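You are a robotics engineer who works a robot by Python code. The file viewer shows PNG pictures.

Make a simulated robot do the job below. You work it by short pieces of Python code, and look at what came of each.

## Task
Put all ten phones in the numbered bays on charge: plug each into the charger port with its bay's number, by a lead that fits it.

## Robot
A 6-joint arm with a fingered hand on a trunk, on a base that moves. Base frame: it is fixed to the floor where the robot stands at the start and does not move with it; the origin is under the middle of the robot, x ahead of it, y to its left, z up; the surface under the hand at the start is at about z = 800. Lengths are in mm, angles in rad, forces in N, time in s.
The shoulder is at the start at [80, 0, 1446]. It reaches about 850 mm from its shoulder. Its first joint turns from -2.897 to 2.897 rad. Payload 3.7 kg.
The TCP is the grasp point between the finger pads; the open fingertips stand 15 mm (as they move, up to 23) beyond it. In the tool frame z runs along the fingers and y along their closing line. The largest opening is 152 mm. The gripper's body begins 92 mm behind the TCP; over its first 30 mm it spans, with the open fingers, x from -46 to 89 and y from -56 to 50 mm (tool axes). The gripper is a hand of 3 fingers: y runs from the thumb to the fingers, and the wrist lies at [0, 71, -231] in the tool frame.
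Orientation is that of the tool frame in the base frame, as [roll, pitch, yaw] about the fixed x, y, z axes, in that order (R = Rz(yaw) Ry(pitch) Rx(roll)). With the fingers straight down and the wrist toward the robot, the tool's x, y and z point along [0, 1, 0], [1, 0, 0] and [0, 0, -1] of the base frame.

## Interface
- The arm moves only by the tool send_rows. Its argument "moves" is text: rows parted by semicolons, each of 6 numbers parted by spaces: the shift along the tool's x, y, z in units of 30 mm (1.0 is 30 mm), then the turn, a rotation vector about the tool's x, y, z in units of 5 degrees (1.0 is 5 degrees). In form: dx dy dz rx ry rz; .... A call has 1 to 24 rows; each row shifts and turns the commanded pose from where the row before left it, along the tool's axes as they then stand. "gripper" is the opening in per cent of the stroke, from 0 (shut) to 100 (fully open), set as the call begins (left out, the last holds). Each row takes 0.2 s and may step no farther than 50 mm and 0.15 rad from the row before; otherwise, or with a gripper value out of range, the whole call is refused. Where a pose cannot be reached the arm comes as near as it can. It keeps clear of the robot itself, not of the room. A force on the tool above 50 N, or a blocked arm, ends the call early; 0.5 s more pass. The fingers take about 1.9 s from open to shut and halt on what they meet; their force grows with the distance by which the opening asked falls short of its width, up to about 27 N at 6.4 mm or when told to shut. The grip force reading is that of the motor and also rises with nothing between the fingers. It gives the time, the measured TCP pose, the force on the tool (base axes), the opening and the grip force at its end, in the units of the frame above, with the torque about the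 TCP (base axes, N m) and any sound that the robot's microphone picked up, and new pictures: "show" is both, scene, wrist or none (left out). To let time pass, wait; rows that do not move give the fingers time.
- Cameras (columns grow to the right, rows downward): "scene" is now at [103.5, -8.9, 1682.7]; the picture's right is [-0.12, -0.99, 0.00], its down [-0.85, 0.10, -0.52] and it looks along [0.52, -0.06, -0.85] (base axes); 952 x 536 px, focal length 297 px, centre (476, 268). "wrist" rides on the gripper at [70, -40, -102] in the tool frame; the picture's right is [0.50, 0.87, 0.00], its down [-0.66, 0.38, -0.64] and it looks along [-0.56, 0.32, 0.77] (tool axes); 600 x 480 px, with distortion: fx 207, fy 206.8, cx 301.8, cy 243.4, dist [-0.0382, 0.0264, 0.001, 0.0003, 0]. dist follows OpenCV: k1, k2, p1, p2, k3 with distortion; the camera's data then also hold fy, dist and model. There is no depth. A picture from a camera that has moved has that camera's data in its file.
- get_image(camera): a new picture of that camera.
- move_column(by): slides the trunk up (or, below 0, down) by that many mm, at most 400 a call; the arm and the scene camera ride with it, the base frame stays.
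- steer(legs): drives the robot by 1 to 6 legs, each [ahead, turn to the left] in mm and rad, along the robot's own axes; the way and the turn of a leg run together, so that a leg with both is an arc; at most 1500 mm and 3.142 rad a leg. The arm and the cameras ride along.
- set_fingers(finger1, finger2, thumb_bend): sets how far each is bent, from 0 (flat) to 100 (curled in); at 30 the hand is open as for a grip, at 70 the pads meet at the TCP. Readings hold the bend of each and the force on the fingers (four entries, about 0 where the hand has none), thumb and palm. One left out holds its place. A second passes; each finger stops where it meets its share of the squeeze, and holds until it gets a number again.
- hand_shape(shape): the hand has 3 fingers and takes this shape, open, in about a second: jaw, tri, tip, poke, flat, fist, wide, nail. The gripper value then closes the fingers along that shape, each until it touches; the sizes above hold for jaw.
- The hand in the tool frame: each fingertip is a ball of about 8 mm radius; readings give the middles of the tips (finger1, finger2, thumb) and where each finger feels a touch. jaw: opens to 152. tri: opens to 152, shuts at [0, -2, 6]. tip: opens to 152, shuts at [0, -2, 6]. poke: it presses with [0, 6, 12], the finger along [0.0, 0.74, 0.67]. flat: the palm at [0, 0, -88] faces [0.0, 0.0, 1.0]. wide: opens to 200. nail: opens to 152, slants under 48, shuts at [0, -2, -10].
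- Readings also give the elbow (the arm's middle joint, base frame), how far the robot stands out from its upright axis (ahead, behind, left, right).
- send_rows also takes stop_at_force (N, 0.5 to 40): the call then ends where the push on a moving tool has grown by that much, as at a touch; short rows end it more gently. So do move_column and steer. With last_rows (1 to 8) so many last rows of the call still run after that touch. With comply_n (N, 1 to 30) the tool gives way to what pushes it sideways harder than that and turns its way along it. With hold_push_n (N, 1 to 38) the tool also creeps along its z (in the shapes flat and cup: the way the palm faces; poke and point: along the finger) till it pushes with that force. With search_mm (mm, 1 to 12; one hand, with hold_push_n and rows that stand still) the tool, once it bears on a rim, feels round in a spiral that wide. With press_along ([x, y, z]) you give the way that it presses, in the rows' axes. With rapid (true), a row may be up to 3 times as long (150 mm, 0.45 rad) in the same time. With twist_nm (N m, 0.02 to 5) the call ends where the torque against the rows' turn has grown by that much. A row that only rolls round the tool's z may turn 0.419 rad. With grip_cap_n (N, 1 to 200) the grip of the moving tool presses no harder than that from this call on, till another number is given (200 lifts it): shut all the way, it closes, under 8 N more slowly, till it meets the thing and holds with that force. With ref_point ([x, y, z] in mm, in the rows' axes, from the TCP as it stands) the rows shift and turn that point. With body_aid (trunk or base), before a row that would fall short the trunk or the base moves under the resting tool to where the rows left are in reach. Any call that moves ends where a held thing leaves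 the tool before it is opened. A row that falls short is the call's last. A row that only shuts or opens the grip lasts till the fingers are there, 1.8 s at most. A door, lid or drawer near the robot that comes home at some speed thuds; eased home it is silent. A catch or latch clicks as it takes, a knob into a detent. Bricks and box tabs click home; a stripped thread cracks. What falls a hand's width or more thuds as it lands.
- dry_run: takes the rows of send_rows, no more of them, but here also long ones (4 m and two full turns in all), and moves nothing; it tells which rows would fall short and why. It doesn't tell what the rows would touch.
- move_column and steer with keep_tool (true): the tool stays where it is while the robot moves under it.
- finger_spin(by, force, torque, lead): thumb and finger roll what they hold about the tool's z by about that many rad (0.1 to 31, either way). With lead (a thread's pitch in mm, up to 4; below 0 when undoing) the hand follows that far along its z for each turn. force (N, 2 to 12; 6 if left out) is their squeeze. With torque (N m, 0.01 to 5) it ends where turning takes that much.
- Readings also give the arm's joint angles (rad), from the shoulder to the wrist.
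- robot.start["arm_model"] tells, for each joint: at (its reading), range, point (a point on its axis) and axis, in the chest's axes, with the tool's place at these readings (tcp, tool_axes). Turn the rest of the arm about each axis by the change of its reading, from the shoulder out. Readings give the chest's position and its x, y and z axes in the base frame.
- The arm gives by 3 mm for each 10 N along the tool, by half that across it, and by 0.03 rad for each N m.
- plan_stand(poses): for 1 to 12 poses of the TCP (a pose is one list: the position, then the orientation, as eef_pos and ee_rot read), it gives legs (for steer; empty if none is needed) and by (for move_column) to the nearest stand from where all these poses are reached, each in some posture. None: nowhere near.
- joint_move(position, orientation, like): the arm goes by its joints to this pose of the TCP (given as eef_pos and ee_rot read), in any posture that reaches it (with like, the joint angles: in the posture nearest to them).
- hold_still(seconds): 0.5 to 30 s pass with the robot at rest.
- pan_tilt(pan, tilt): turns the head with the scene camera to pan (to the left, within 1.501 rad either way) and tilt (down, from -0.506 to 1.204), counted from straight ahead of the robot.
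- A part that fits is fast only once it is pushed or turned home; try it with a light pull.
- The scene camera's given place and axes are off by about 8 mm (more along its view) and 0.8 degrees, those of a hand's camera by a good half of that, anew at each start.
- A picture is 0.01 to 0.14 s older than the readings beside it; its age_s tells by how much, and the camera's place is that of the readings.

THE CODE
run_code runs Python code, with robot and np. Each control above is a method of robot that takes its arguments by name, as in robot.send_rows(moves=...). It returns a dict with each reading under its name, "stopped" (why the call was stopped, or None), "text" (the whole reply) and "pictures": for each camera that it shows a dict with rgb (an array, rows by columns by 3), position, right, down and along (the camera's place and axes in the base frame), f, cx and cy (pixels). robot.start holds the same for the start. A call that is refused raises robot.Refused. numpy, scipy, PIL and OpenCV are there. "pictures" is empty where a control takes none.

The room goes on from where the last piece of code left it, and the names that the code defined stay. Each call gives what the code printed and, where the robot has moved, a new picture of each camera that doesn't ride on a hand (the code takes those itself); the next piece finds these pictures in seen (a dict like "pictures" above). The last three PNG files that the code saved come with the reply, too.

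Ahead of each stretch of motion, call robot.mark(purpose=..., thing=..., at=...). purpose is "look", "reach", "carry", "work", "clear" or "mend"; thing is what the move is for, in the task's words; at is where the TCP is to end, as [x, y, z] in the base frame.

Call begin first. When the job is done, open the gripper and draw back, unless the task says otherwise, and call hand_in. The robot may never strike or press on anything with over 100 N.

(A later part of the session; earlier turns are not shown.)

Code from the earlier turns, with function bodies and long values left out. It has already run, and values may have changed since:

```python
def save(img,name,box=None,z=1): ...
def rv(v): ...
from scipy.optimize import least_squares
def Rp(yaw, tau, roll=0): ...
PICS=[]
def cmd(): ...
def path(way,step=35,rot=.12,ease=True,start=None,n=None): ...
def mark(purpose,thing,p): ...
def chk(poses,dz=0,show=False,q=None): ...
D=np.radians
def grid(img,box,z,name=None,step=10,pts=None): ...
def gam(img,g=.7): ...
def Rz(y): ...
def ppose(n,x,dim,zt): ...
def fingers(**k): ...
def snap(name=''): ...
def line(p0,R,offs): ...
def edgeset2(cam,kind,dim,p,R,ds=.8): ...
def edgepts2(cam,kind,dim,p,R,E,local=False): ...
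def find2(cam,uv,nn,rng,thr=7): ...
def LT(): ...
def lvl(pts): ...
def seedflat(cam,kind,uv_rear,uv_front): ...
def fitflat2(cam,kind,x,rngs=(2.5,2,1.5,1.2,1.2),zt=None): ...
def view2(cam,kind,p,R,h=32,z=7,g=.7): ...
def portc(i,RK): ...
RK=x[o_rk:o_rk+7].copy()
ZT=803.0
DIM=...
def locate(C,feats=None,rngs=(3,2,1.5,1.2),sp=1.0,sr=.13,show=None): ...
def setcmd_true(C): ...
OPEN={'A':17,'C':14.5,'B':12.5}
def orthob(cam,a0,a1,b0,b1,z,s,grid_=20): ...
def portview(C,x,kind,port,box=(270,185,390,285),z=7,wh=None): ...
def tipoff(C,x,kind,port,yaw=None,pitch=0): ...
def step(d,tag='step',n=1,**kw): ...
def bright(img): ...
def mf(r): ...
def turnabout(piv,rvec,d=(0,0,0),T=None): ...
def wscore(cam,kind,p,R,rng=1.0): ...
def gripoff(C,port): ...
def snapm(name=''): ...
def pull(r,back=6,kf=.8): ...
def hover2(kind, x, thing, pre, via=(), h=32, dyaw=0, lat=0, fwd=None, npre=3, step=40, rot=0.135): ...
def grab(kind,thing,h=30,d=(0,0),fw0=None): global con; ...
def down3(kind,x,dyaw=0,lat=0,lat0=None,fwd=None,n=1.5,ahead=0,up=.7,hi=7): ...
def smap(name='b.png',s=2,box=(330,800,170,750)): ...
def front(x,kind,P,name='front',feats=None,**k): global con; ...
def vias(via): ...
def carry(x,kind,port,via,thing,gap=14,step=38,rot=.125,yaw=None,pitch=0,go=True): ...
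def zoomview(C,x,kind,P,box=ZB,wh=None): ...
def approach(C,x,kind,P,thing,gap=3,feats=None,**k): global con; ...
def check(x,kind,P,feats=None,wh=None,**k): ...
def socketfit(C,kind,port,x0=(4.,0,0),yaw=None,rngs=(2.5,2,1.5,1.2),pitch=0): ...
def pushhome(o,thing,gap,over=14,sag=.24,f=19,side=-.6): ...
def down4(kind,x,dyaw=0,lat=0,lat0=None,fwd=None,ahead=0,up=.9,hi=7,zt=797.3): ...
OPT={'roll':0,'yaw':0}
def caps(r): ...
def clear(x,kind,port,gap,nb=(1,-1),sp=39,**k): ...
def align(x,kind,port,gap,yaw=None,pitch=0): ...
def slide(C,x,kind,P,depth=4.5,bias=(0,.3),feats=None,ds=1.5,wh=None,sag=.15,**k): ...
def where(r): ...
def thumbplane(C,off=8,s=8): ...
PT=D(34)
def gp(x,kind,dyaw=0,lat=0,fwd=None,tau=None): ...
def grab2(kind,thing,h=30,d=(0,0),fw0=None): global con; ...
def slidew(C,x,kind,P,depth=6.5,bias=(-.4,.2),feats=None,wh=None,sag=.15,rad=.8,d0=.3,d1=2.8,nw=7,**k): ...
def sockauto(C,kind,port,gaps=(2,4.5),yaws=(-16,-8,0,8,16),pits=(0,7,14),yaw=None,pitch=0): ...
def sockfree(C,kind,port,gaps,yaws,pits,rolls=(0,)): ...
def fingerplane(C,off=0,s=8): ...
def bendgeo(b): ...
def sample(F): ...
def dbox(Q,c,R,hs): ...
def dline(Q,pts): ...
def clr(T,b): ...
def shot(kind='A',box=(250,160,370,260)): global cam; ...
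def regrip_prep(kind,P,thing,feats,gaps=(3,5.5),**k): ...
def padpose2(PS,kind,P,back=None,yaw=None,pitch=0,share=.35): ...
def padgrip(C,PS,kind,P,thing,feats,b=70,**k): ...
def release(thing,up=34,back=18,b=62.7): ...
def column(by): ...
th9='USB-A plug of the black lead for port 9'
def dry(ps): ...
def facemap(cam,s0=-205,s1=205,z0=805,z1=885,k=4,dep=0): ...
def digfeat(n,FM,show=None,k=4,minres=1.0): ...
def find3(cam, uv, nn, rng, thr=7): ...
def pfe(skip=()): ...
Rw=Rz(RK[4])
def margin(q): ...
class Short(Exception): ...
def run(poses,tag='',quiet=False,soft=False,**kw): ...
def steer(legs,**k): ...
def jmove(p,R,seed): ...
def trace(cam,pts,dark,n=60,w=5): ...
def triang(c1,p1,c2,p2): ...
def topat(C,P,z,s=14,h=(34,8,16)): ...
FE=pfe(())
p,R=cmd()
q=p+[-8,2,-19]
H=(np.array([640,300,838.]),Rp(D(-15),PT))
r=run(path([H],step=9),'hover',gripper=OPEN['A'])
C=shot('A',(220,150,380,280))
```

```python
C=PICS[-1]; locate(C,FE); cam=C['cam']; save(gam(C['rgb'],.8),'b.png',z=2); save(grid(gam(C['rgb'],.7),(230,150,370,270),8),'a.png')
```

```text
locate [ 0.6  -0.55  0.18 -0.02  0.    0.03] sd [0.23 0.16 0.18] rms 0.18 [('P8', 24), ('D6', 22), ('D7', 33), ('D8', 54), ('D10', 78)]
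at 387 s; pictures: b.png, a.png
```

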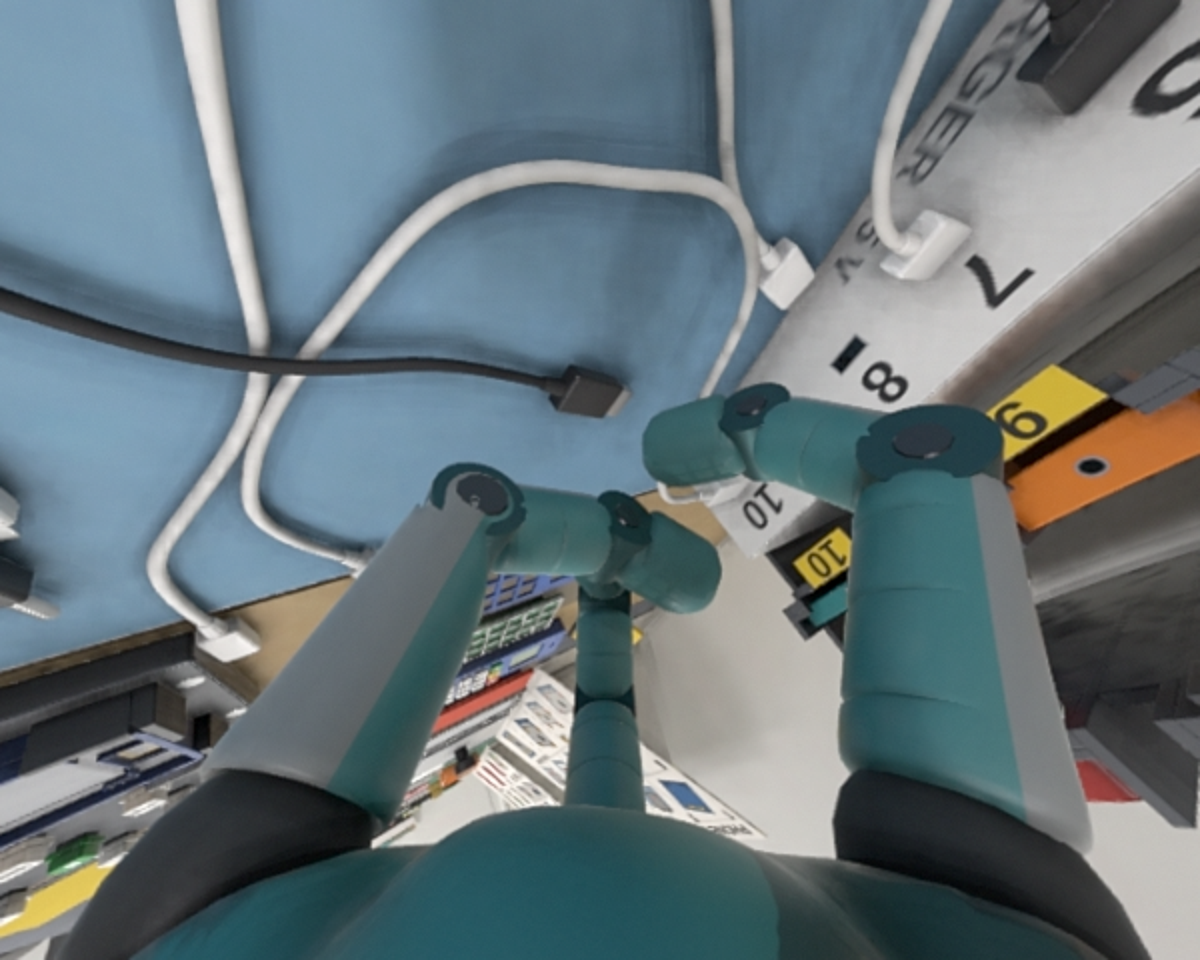

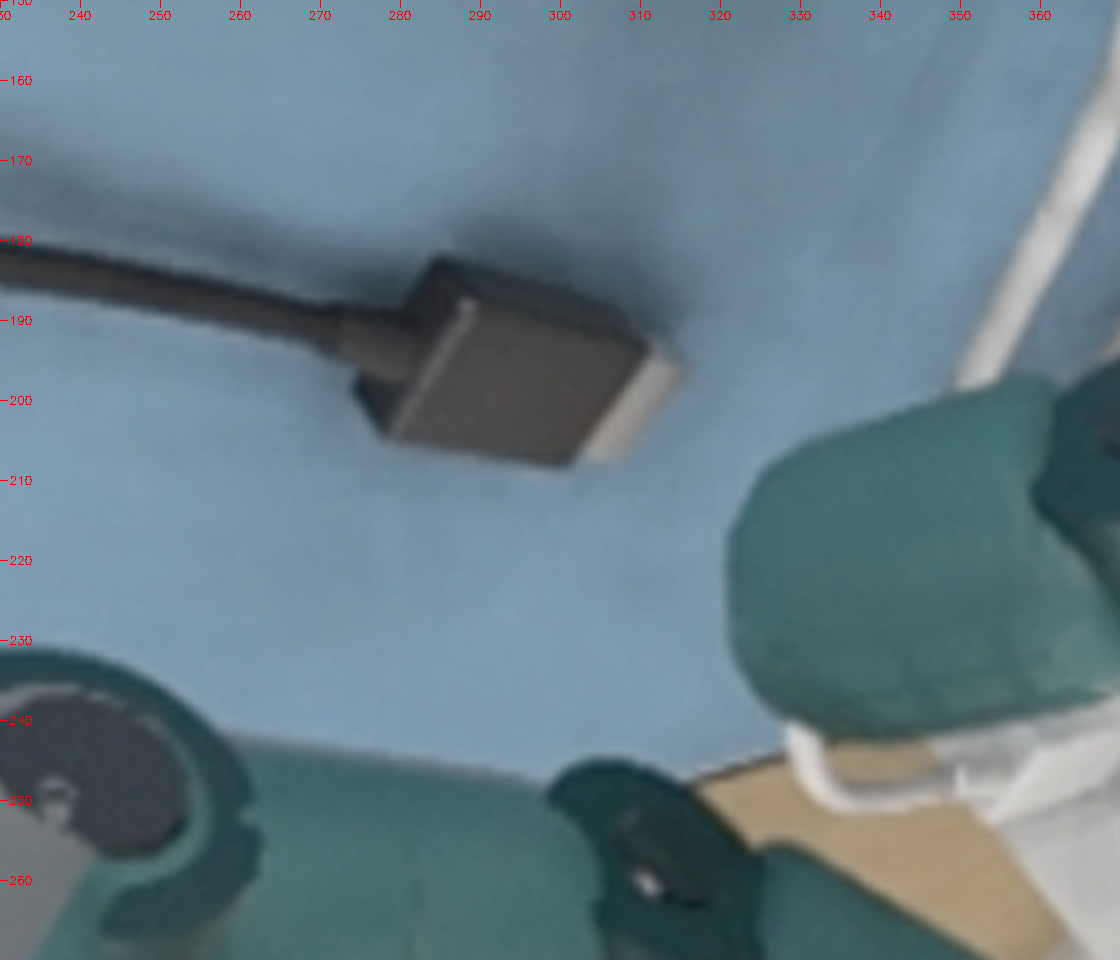

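```python
def fitrest(cam,kind,x,rngs=(2.5,2,1.5,1.2),pits=(0,8,16),rolls=(0,)):
    # plug resting on the mat with free pitch (rear up > 0) and roll
    dim=DIM[kind]; L,W,Hh,Ls,Ws,Hs=dim; out=[]
    cor=np.array([[a,b*W/2,-Hh/2] for a in(0,-L) for b in(-1,1)]+[[Ls,b*Ws/2,-Hs/2] for b in(-1,1)])
    def pose(y):
        R=Rz(y[2])@rv([0,y[3],0])@rv([y[4],0,0]); return np.array([y[0],y[1],ZT-(cor@R.T)[:,2].min()]),R
    for pt in pits:
      for rl in rolls:
        y=np.r_[x[:3],D(pt),D(rl)]; y0=y.copy()
        for rng in rngs:
            p,R=pose(y); E=edgeset2(cam,kind,dim,p,R); uv,nn=edgepts2(cam,kind,dim,p,R,E); tg,w=find2(cam,uv,nn,rng); m=w>0
            f=lambda z: np.r_[((edgepts2(cam,kind,dim,*pose(z),E[m])[0]-tg[m])*nn[m]).sum(1)*w[m]/.5,(z-y0)/[5,5,.2,.2,.1]]
            so=least_squares(f,y,loss='soft_l1',x_scale=[1,1,.05,.05,.05]); y=so.x
        out.append((wscore(cam,kind,*pose(y)),y,pose(y)))
    out.sort(key=lambda t:-t[0]); print([(round(s,1),np.r_[y[:2],np.degrees(y[2:])].round(1).tolist()) for s,y,_ in out[:4]]); return out[0][1:]
x9=seedflat(cam,'A',(283.5,196),(306,200.5)); x9,*e=fitflat2(cam,'A',x9); print(x9[:2],np.degrees(x9[2]),e)
y,PS=fitrest(cam,'A',x9)
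save(np.hstack([view2(cam,'A',*ppose(0,x9,DIM['A'],ZT),h=36,z=10),view2(cam,'A',*PS,h=36,z=10)]),'a.png'); save(orthob(cam,560,760,200,420,ZT+2,4),'b.png')
```

```text
[664.98 293.73] -19.327294571447798 [0.75, 159, 164]
[(100.0, [664.2, 294.3, -20.6, 2.8, 2.8]), (98.2, [664.5, 294.1, -19.8, 1.4, 1.3]), (69.4, [663.4, 295.2, -24.3, 14.4, 1.4])]
at 387 s; pictures: a.png, b.png
```

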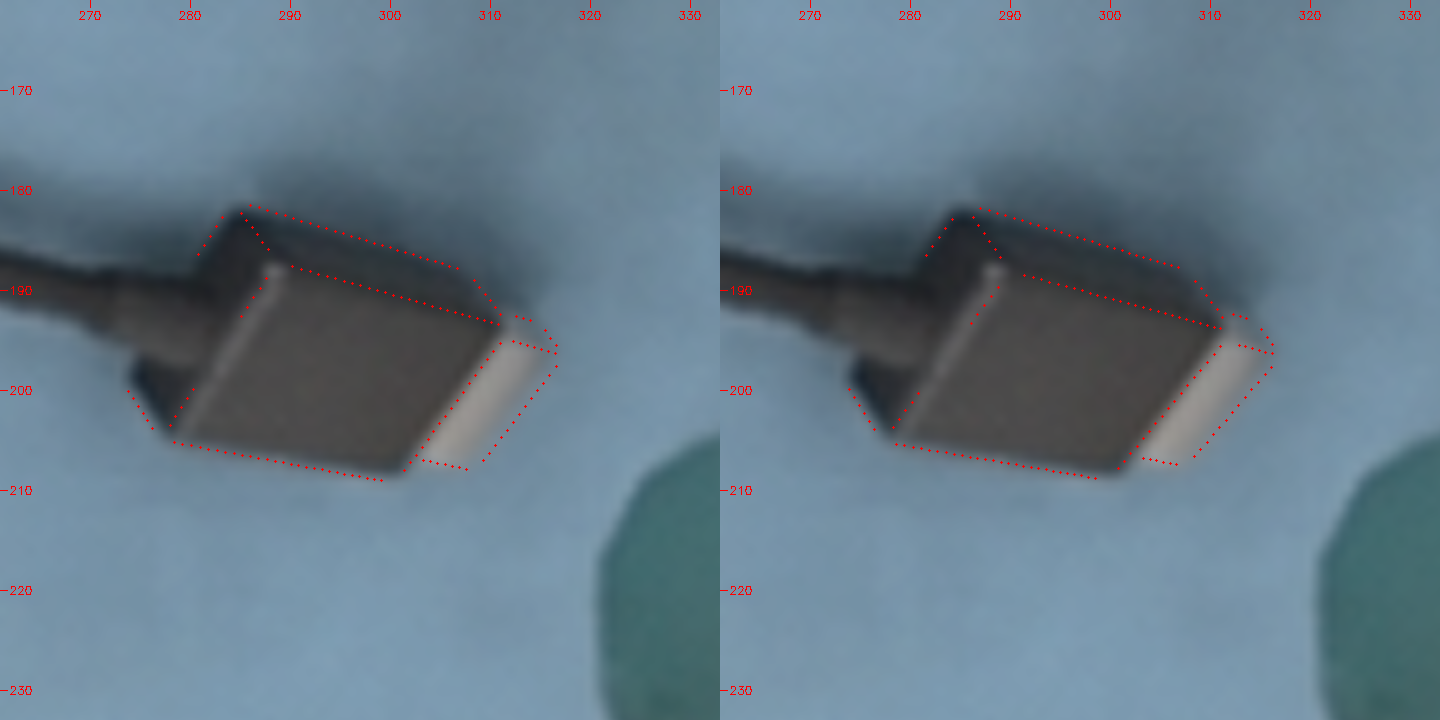

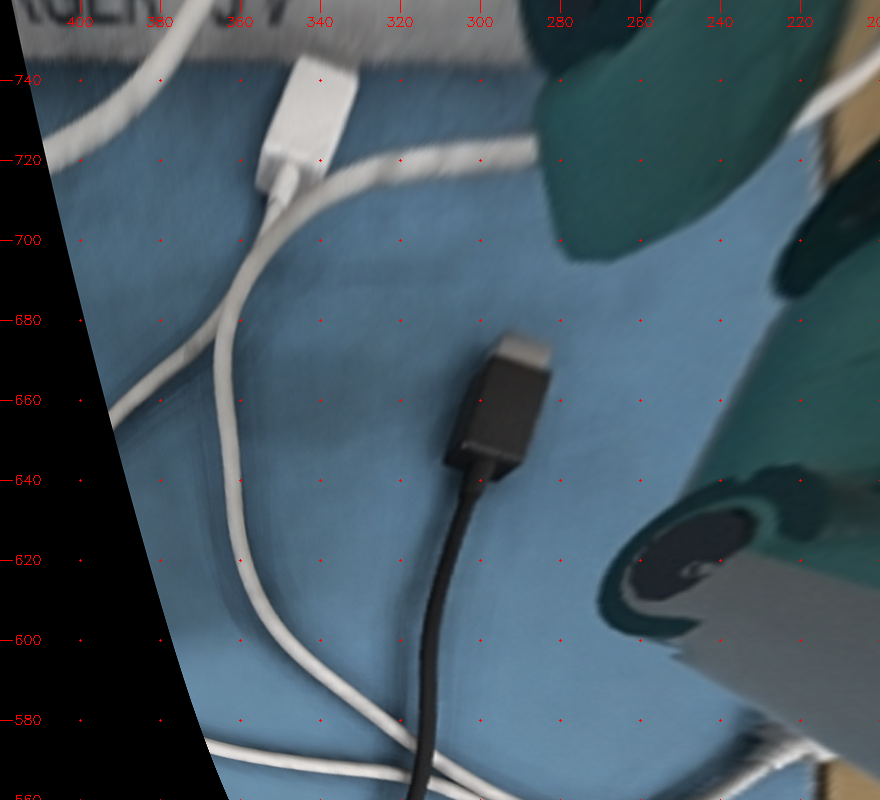

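```python
setcmd_true(C); x9=np.array([664.6,294.0,D(-19.8)]); print(chk([gp(x9,'A',0,0,18)])[:2]); mark('reach',th9,gp(x9,'A',0,0,18)[0])
ok=down4('A',x9,0,0,None,18,up=1.0)
if ok: x=grab2('A',th9,h=34,fw0=17.5)
```

```text
(np.float64(0.526), np.float64(0.0))
{'a touch in row 5; it went on from row 7': ''}
touch t 390.6 stop None p [646.99 301.24 796.8 ] err [-0.67  1.14  2.3 ] rerr [0.07 0.02 0.03] F [ 0.1 -0.2  0.3] ff [0.0, 0.1, 0.1, 0.1, 0.0, 0.0] zc 1442.3
z 796.2 ok True []
fingers None [71.0, 71.0, 100.0] [(18.2, -10.5), (17.2, -7.6), (-29.1, -41.1)] [12.6, 17.5, 0.0, 0.0, 0.0, 0.0]
closed [array([ 2. , 16.2, 13.3]), array([  3.2, -15.2,  10.6])] [-0.19  0.11  5.13]
lift t 393.0 stop None p [648.88 299.27 831.  ] err [ 1.22 -0.83  2.5 ] rerr [ 0.18  0.17 -0.02] F [ 0.35 -0.53 -0.1 ] ff [13.0, 13.2, 0.0, 0.0, 0.0, 0.0] zc 1442.3
[array([ 2. , 16.2, 13.3]), array([  2.5, -14.5,  10.6])] [array([7. , 7.4, 7.6]), array([ 7.6, -7.8,  5.8])]
con [7.33 0.32 6.71]
[(18.1, [20.7, 0.8, 5.9, 2.1, -4.9, 5.3]), (17.2, [20.3, 0.6, 5.8, 0.8, -6.3, 7.4]), (15.9, [21.4, 1.4, 6.5, 4.1, -2.8, 6.7])]
held [20.67  0.79  5.93  2.04 -4.92  5.31  1.  ] rms 0.48 n 49 sd [0.61 0.43 0.36 1.19 0.88 1.46] contact in plug [-13.4  -0.   -0.4]
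at 393 s; pictures: scene, b.png, a.png
```

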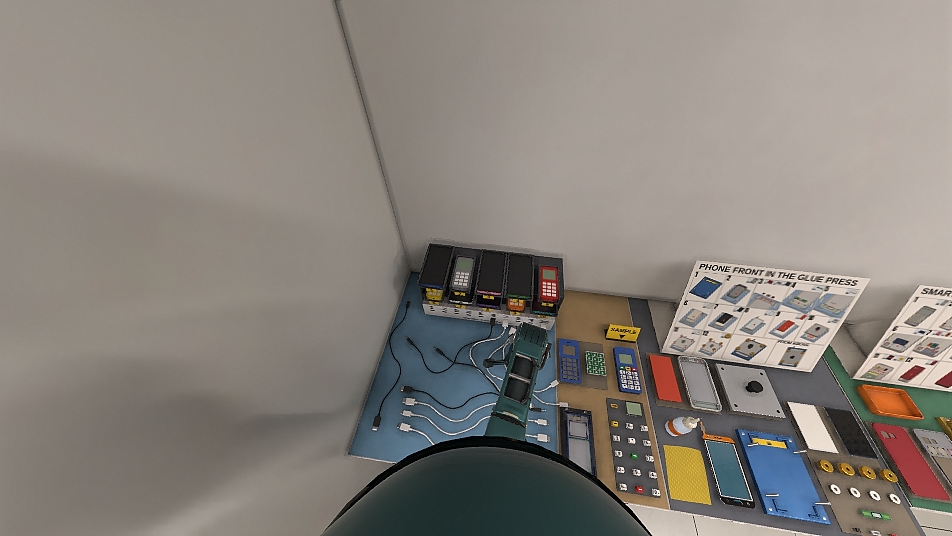

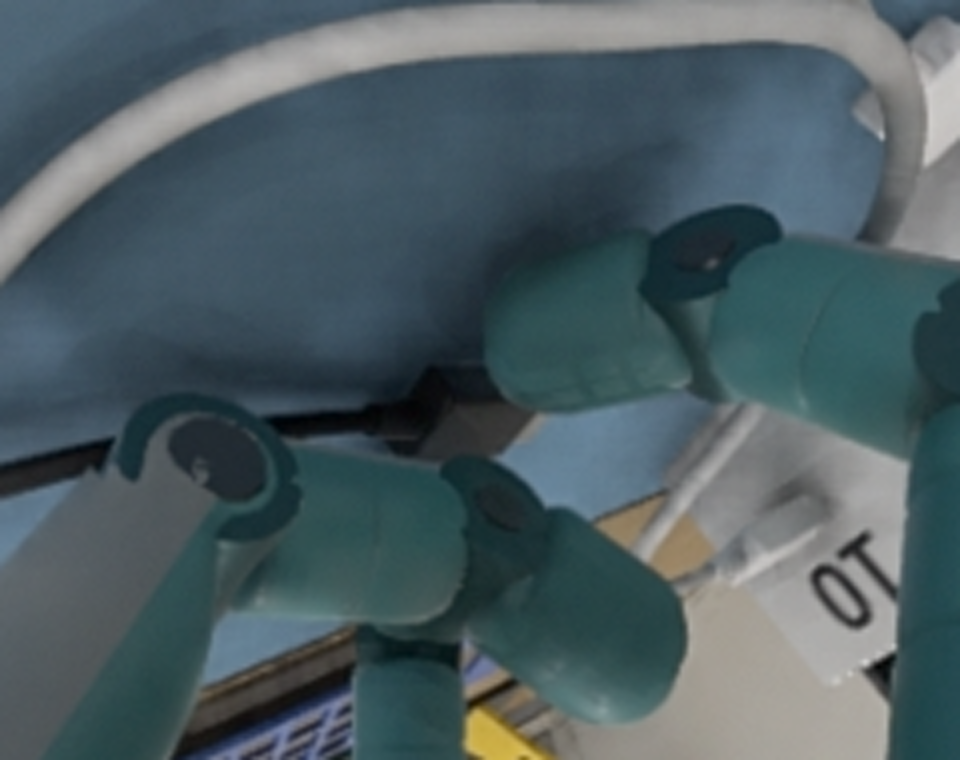

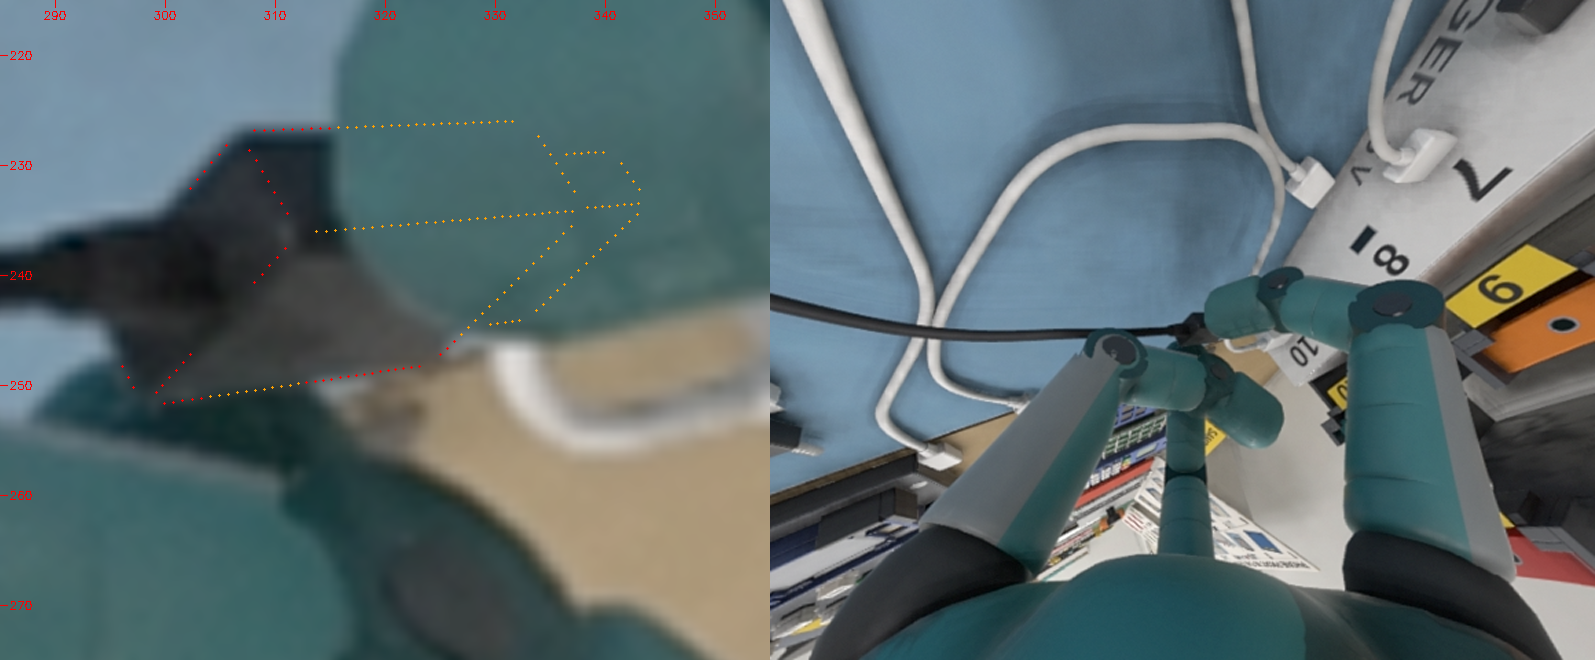

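```python
OPT.update(roll=0,yaw=0,pitch=-1); P=portc(9,RK); FE=pfe((9,)); clear(x,'A',P,-4.5)
T=align(x,'A',P,14); ps=path([(np.array([672,295,846.]),Rp(D(-10),D(36))),(T[0]+[-8,0,8],T[1]),T],step=18); print(chk(ps+[align(x,'A',P,-16)])[:2])
mark('carry',th9,T[0]); r=run(ps,'carry'); x,C=front(x,'A',P,feats=FE)
```

```text
clearance (neighbour, face) left,right [(np.float64(-0.1), np.float64(7.3)), (np.float64(4.4), np.float64(10.5))]
(np.float64(0.381), np.float64(0.0))
carry t 394.5 stop None p [703.58 291.88 830.6 ] err [-0.18  0.84  1.68] rerr [ 0.02  0.15 -0.48] F [-0.28 -0.04  0.  ] ff [13.0, 13.0, 0.0, 0.0, 0.0, 0.1] zc 1442.3
held [20.37  0.77  5.89  2.77 -4.1   0.8   0.98] rms 0.34 n 45 sd [0.58 0.41 0.36 1.12 0.77 1.34] contact in plug [-12.7   0.1  -0.1]
locate [ 0.36 -0.    0.94  0.04 -0.   -0.  ] sd [0.22 0.1  0.14] rms 0.21 [('P8', 15), ('D6', 13), ('D7', 33), ('D9', 50)]
tip-port (fwd,left,up) [-14.32   0.42   2.36] angle (roll,-pitch,yaw) [-4.51  0.33  0.49]
at 395 s; pictures: scene, a.png
```

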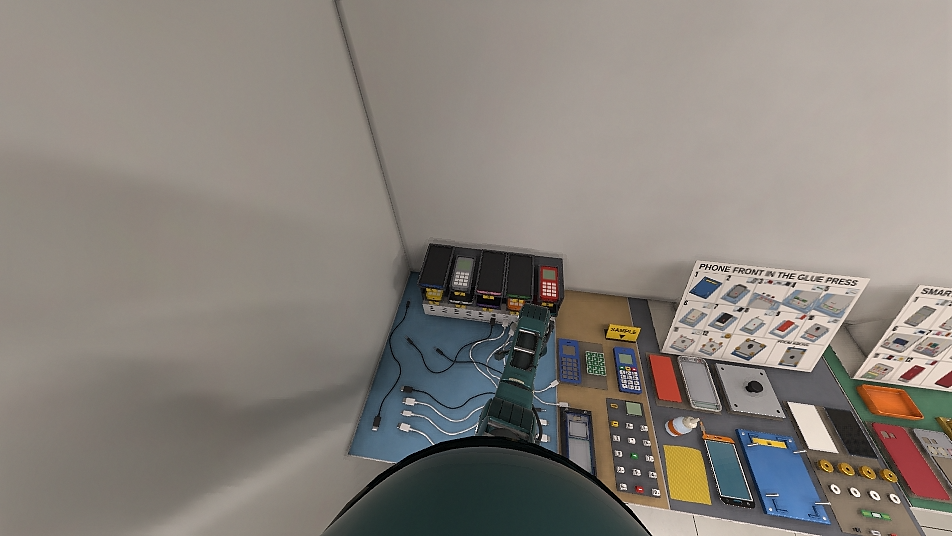

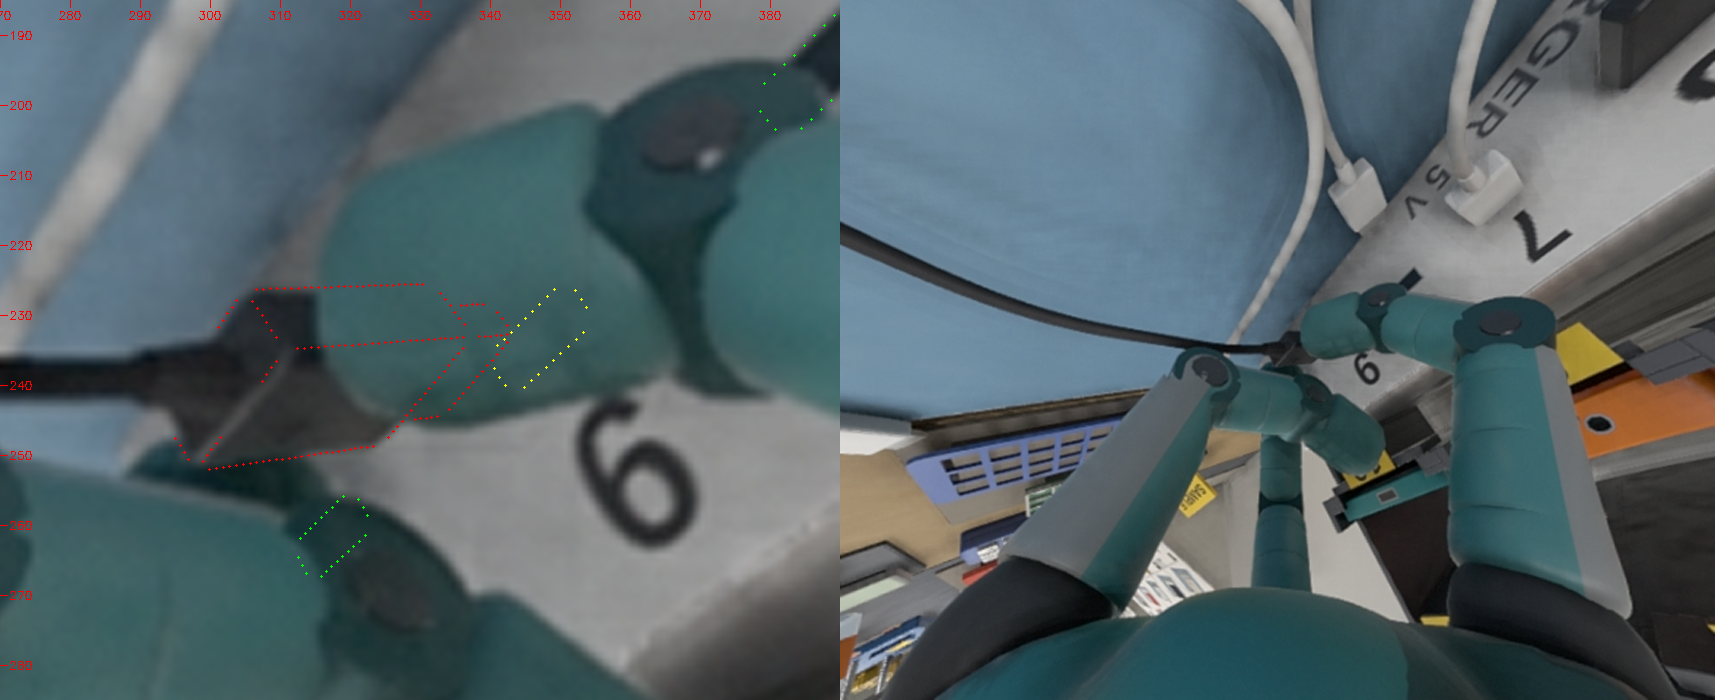

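```python
x[5]=2.5; clear(x,'A',P,-4.5); x,C=approach(C,x,'A',P,th9,gap=3,feats=FE); print(x)
x3,C=slidew(C,x,'A',P,feats=FE,depth=7.5,bias=(-.1,.2))
```

```text
clearance (neighbour, face) left,right [(np.float64(1.5), np.float64(6.3)), (np.float64(3.4), np.float64(10.4))]
held [20.49  0.49  5.93  1.89 -3.84  0.84  0.98] rms 0.43 n 49 sd [0.59 0.41 0.37 1.09 0.75 1.36] contact in plug [-12.8   0.1  -0.2]
locate [-0.32 -0.41 -0.02 -0.02 -0.    0.02] sd [0.24 0.1  0.14] rms 0.17 [('P8', 15), ('D6', 5), ('D7', 33), ('D9', 52)]
tip-port (fwd,left,up) [-2.89 -0.96 -0.41] angle (roll,-pitch,yaw) [-0.91  0.98 -0.2 ]
[20.43  0.63  5.91  2.33 -3.97  1.67  0.98]
slide t 398.5 stop None p [721.73 292.13 831.1 ] err [-3.67  0.66  0.53] rerr [ 0.11 -0.06  0.14] F [-6.02 -0.27 -0.3 ] ff [14.5, 15.0, 0.0, 0.0, 0.0, 0.1] zc 1442.1
F [-6.92 -0.78 -0.25] T [ 0.04 -0.05 -0.02] acts at y,z [-3.  8.]
locate [-0.35 -0.18 -0.06  0.01 -0.    0.01] sd [0.2  0.09 0.13] rms 0.2 [('P8', 17), ('D6', 7), ('D7', 33), ('D8', 5), ('D9', 44)]
held [20.37  1.26  4.84  4.89 -6.2   5.53  1.  ] rms 0.34 n 28 sd [0.95 0.84 0.54 3.11 2.29 2.04] contact in plug [-12.8   0.    0.4]
tip-port (fwd,left,up) [3.93 1.06 0.61] angle (roll,-pitch,yaw) [2.88 3.31 2.28]
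force [-6.92 -0.78 -0.25] None
[array([6.8, 8.5, 8.3]), array([ 7.1, -8.2,  6.4])]
at 399 s; pictures: scene, a.png
```

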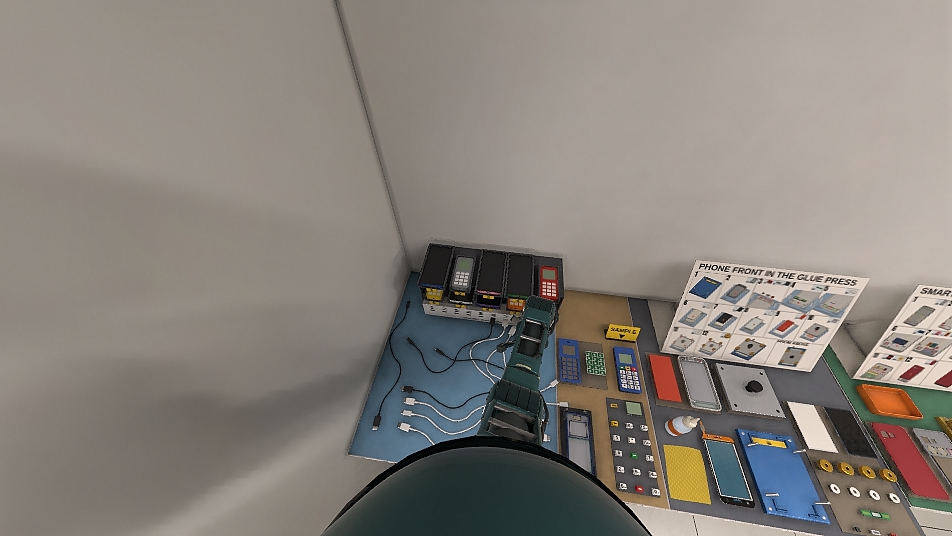

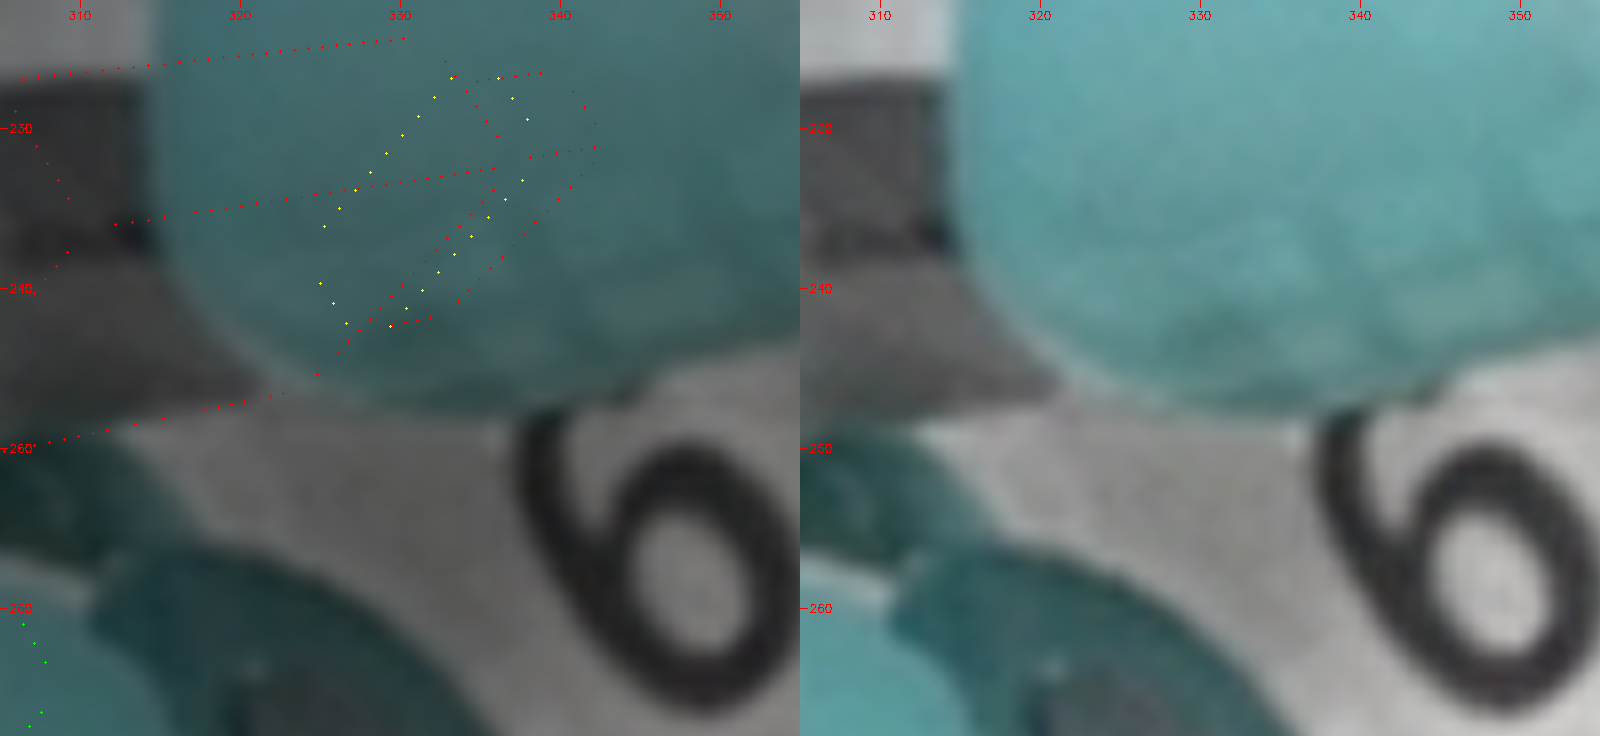

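```python
p,R=cmd(); r=run(line(p,R,[Rw@[d,-.1*d,.2*d] for d in (1.3,2.6,3.6,3.6,3.6)]),'deeper'); where(r); print(lvl(r['touch']),r.get('heard'))
C=snapm('in'); locate(C,FE); print(tipoff(C,x,'A',P))
C,y,PS=regrip_prep('A',P,th9,FE)
```

```text
deeper t 399.7 stop None p [724.44 289.92 830.6 ] err [-4.55 -1.16 -0.69] rerr [ 0.11  0.05 -0.15] F [-7.18 -2.42  2.2 ] ff [15.1, 16.8, 0.1, 0.0, 0.0, 0.0] zc 1442.1
F [-6.97 -1.58  0.83] T [-0.04 -0.08 -0.05] acts at y,z [-7. 12.]
[array([4.8, 6.7, 8.5]), array([ 7.3, -8.9,  5.3])] None
locate [ 0.29  0.19  0.33  0.01 -0.    0.  ] sd [0.25 0.1  0.15] rms 0.24 [('P8', 22), ('D7', 33), ('D8', 12), ('D9', 40)]
[ 6.89 -1.49  2.  ]
let go t 401.8 stop None p [713.02 290.02 859.7 ] err [ 0.07 -0.61 -0.17] rerr [ 0.16 -0.18 -0.03] F [-1.04 -0.2   0.5 ] ff [0.0, 0.0, 0.1, 0.1, 0.0, 0.1] zc 1442.0
fingers None [65.0, 66.0, 100.0] [(20.2, 3.2), (19.5, 3.9), (-29.0, -39.3)] [0.0, 0.1, 0.0, 0.0, 0.1, 0.0]
[62.0, 62.0, 100.0] [(23.7, 6.3), (23.2, 6.3), (-29.5, -40.4)]
locate [-0.29  0.7  -0.45  0.02 -0.    0.  ] sd [0.23 0.09 0.17] rms 0.15 [('P8', 24), ('D6', 20), ('D7', 33), ('D8', 49), ('D9', 22)]
[(np.float64(62.5), [2.5, 7.0, 20.1, 0.3, -0.1, 7.6]), (np.float64(48.5), [9.3, -3.2, 3.1, 0.1, -0.1, 4.6]), (np.float64(46.9), [2.4, -0.6, 7.4, -0.0, 0.0, -2.1])]
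at 404 s; pictures: scene, a.png
```

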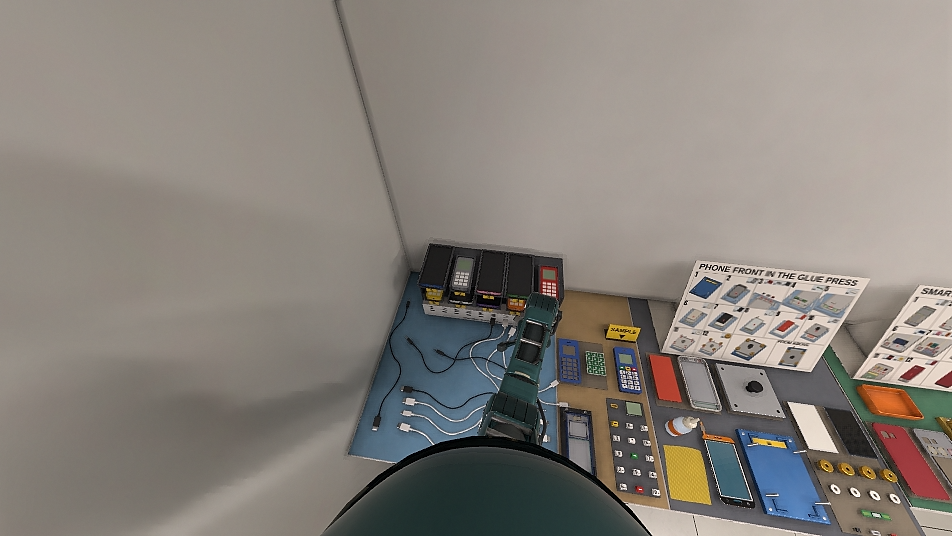

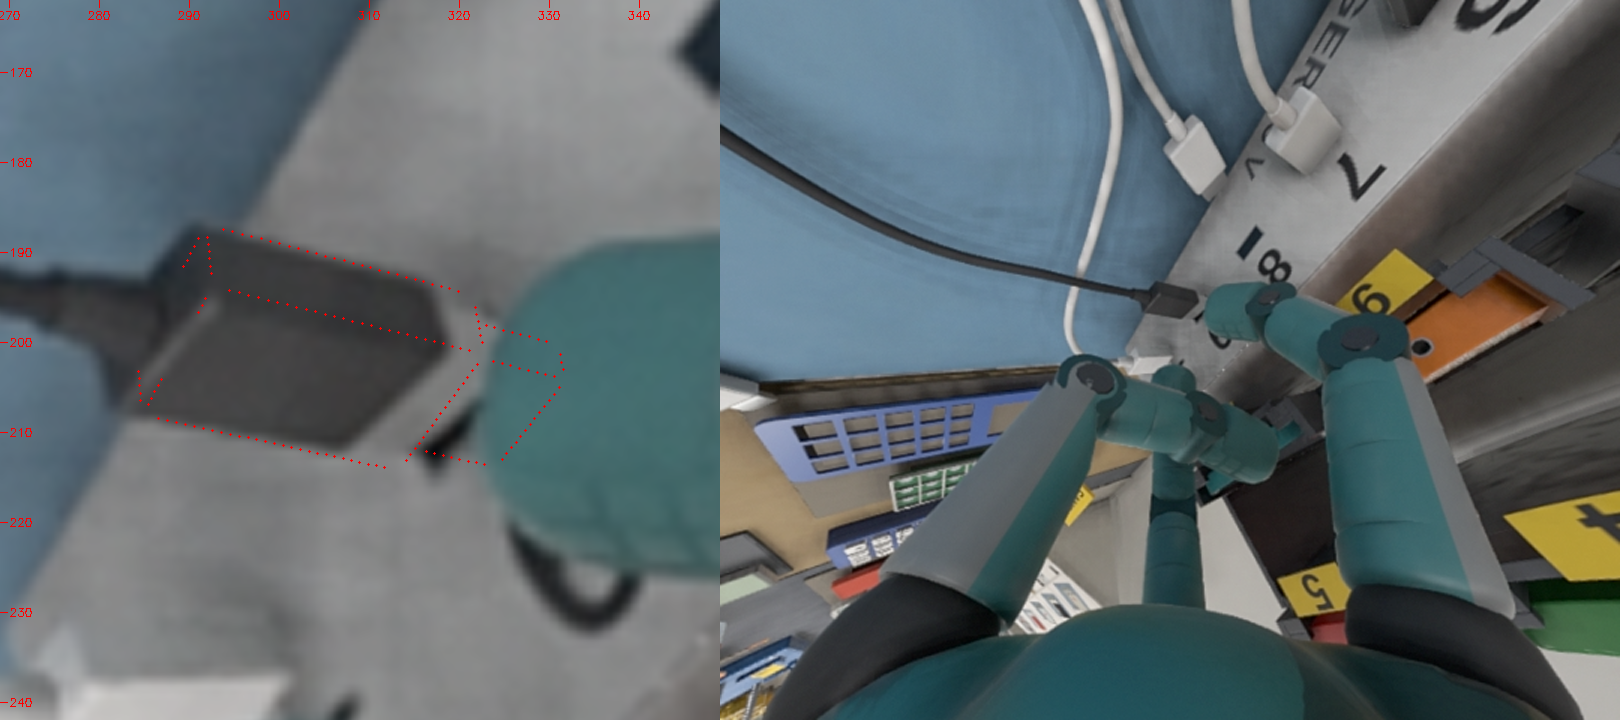

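```python
y,PS=sockfree(C,'A',P,(6.5,8,9.5),(-6,0,5),(0,6,12),rolls=(0,8))
save(np.hstack([gam(topat(C,P,P[2]+z,h=(40,6,18)),.75) for z in (2.1,)]+[portview(C,None,'A',P,box=(280,175,340,225),z=13)[:644]]),'b.png')
```

```text
[(np.float64(85.9), [8.1, -0.4, 7.4, 0.5, -0.4, 14.9]), (np.float64(85.6), [8.2, -0.9, 6.8, 0.4, -0.4, 13.1]), (np.float64(85.6), [8.2, -0.6, 7.1, 0.5, -0.3, 15.2]), (np.float64(85.5), [8.2, -0.6, 7.1, 0.5, -0.3, 15.3])]
at 404 s; pictures: a.png, b.png
```

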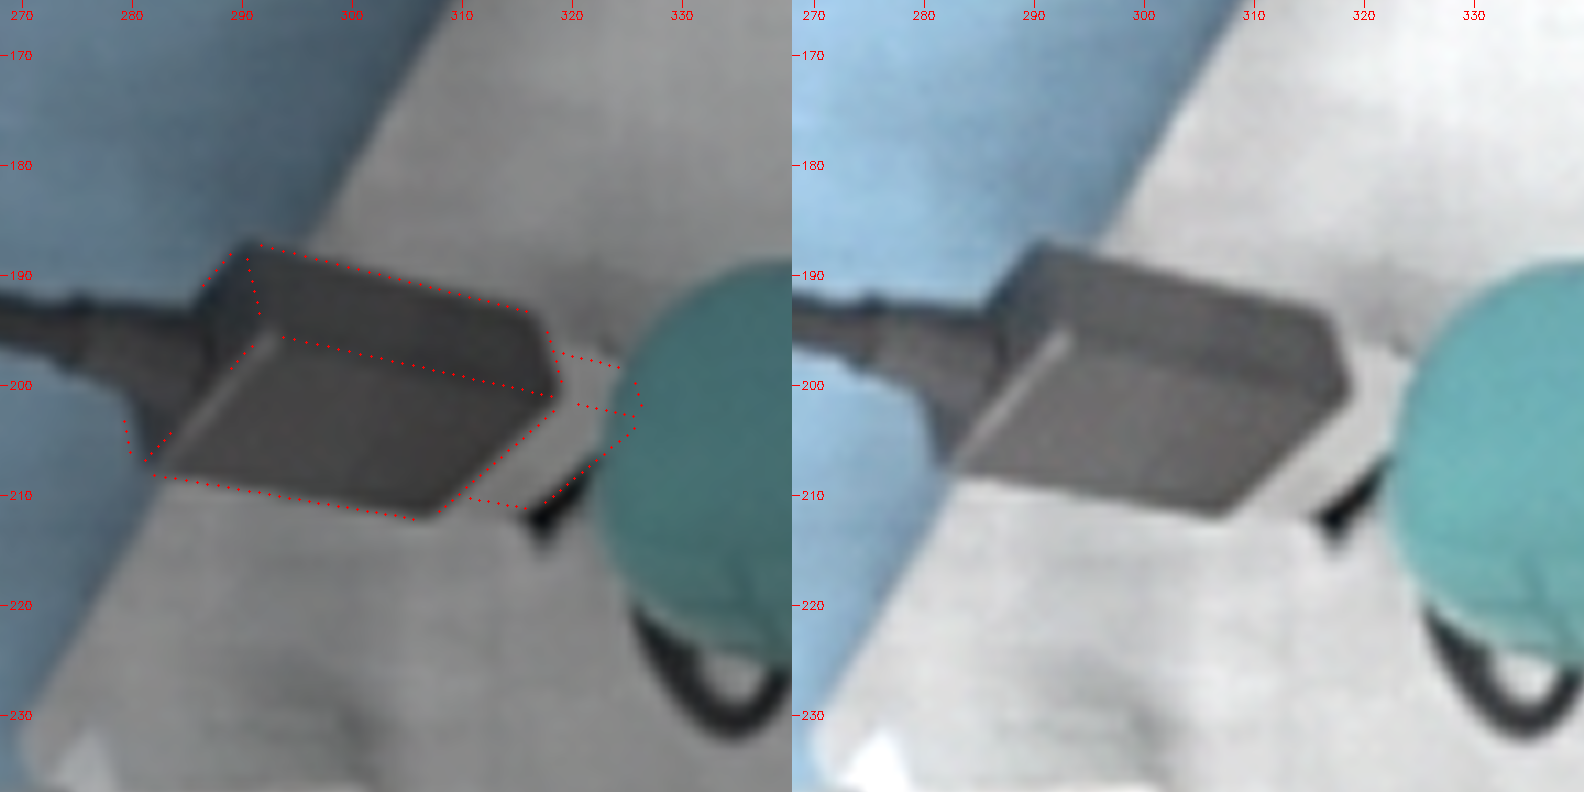

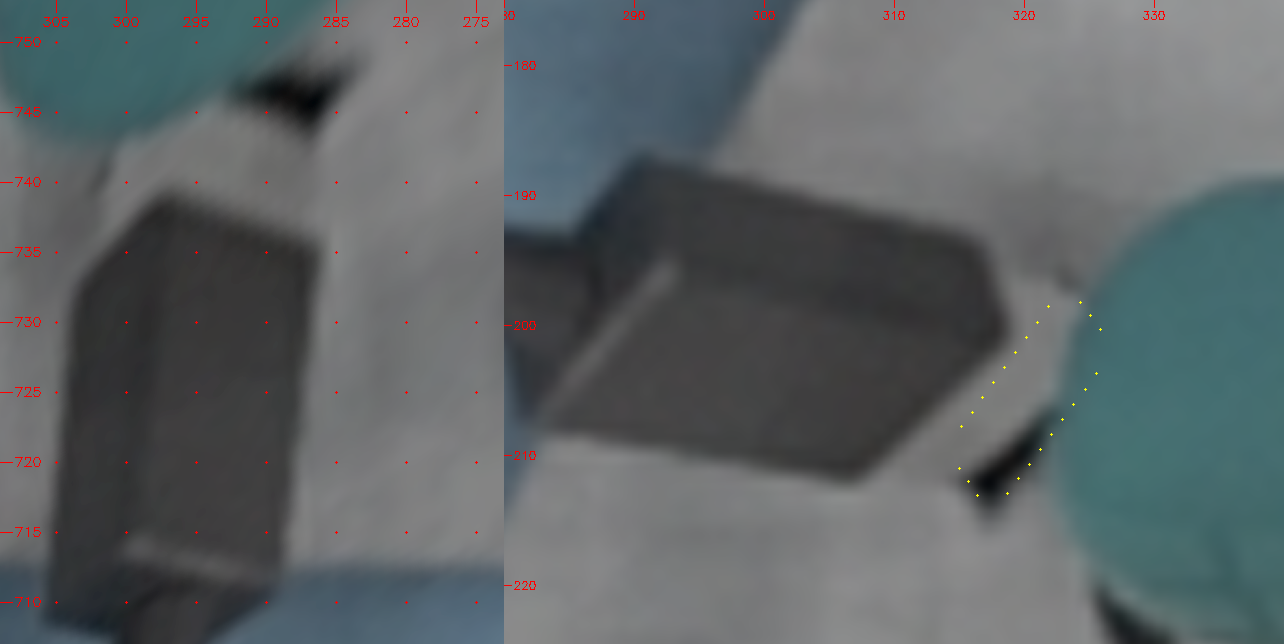

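```python
PS2=(PS[0]-[0,0,1.3],PS[1]); setcmd_true(C); G=padpose2(PS2,'A',P,back=13.5,share=1); mark('mend',th9,G[0]); print(G[0],chk([G,(G[0]+[26,0,5],G[1])])[:2])
r=run(path([(G[0]+[0,0,14],G[1]),(G[0]+[0,0,9],G[1])],step=10),'to pads')
C=snap('pads'); locate(C,FE); print(C['T'][0]-G[0]); setcmd_true(C); r=run(path([G],step=5),'down'); C=snap('pads'); locate(C,FE); print(C['T'][0]-G[0],r['finger forces'][:2])
save(portview(C,None,'A',P,box=(270,185,360,260),z=12),'a.png')
```

```text
[714.41 292.32 833.74] (np.float64(0.419), np.float64(0.0))
to pads t 404.7 stop None p [714.88 292.75 843.7 ] err [0.47 0.43 0.96] rerr [ 0.17 -0.06 -0.36] F [ 0.4   0.19 -0.6 ] ff [0.1, 0.1, 0.0, 0.0, 0.0, 0.0] zc 1442.0
locate [-0.07 -0.22  0.74  0.09 -0.   -0.04] sd [0.19 0.09 0.15] rms 0.26 [('P8', 19), ('D6', 38), ('D7', 33), ('D8', 15), ('D9', 52)]
[ 0.13 -0.09 10.14]
down t 406.0 stop None p [714.05 292.01 831.8 ] err [-0.37 -0.32 -1.94] rerr [ 0.11 -0.17  0.16] F [-0.13  0.98  1.8 ] ff [0.1, 2.3, 0.1, 0.0, 0.0, 0.0] zc 1441.1
locate [ 0.15  0.28 -0.01 -0.01 -0.    0.01] sd [0.2  0.09 0.14] rms 0.2 [('P8', 7), ('D6', 33), ('D7', 33), ('D9', 52)]
[-0.32  0.6  -1.1 ] [0.1, 2.3]
at 406 s; pictures: scene, a.png
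```

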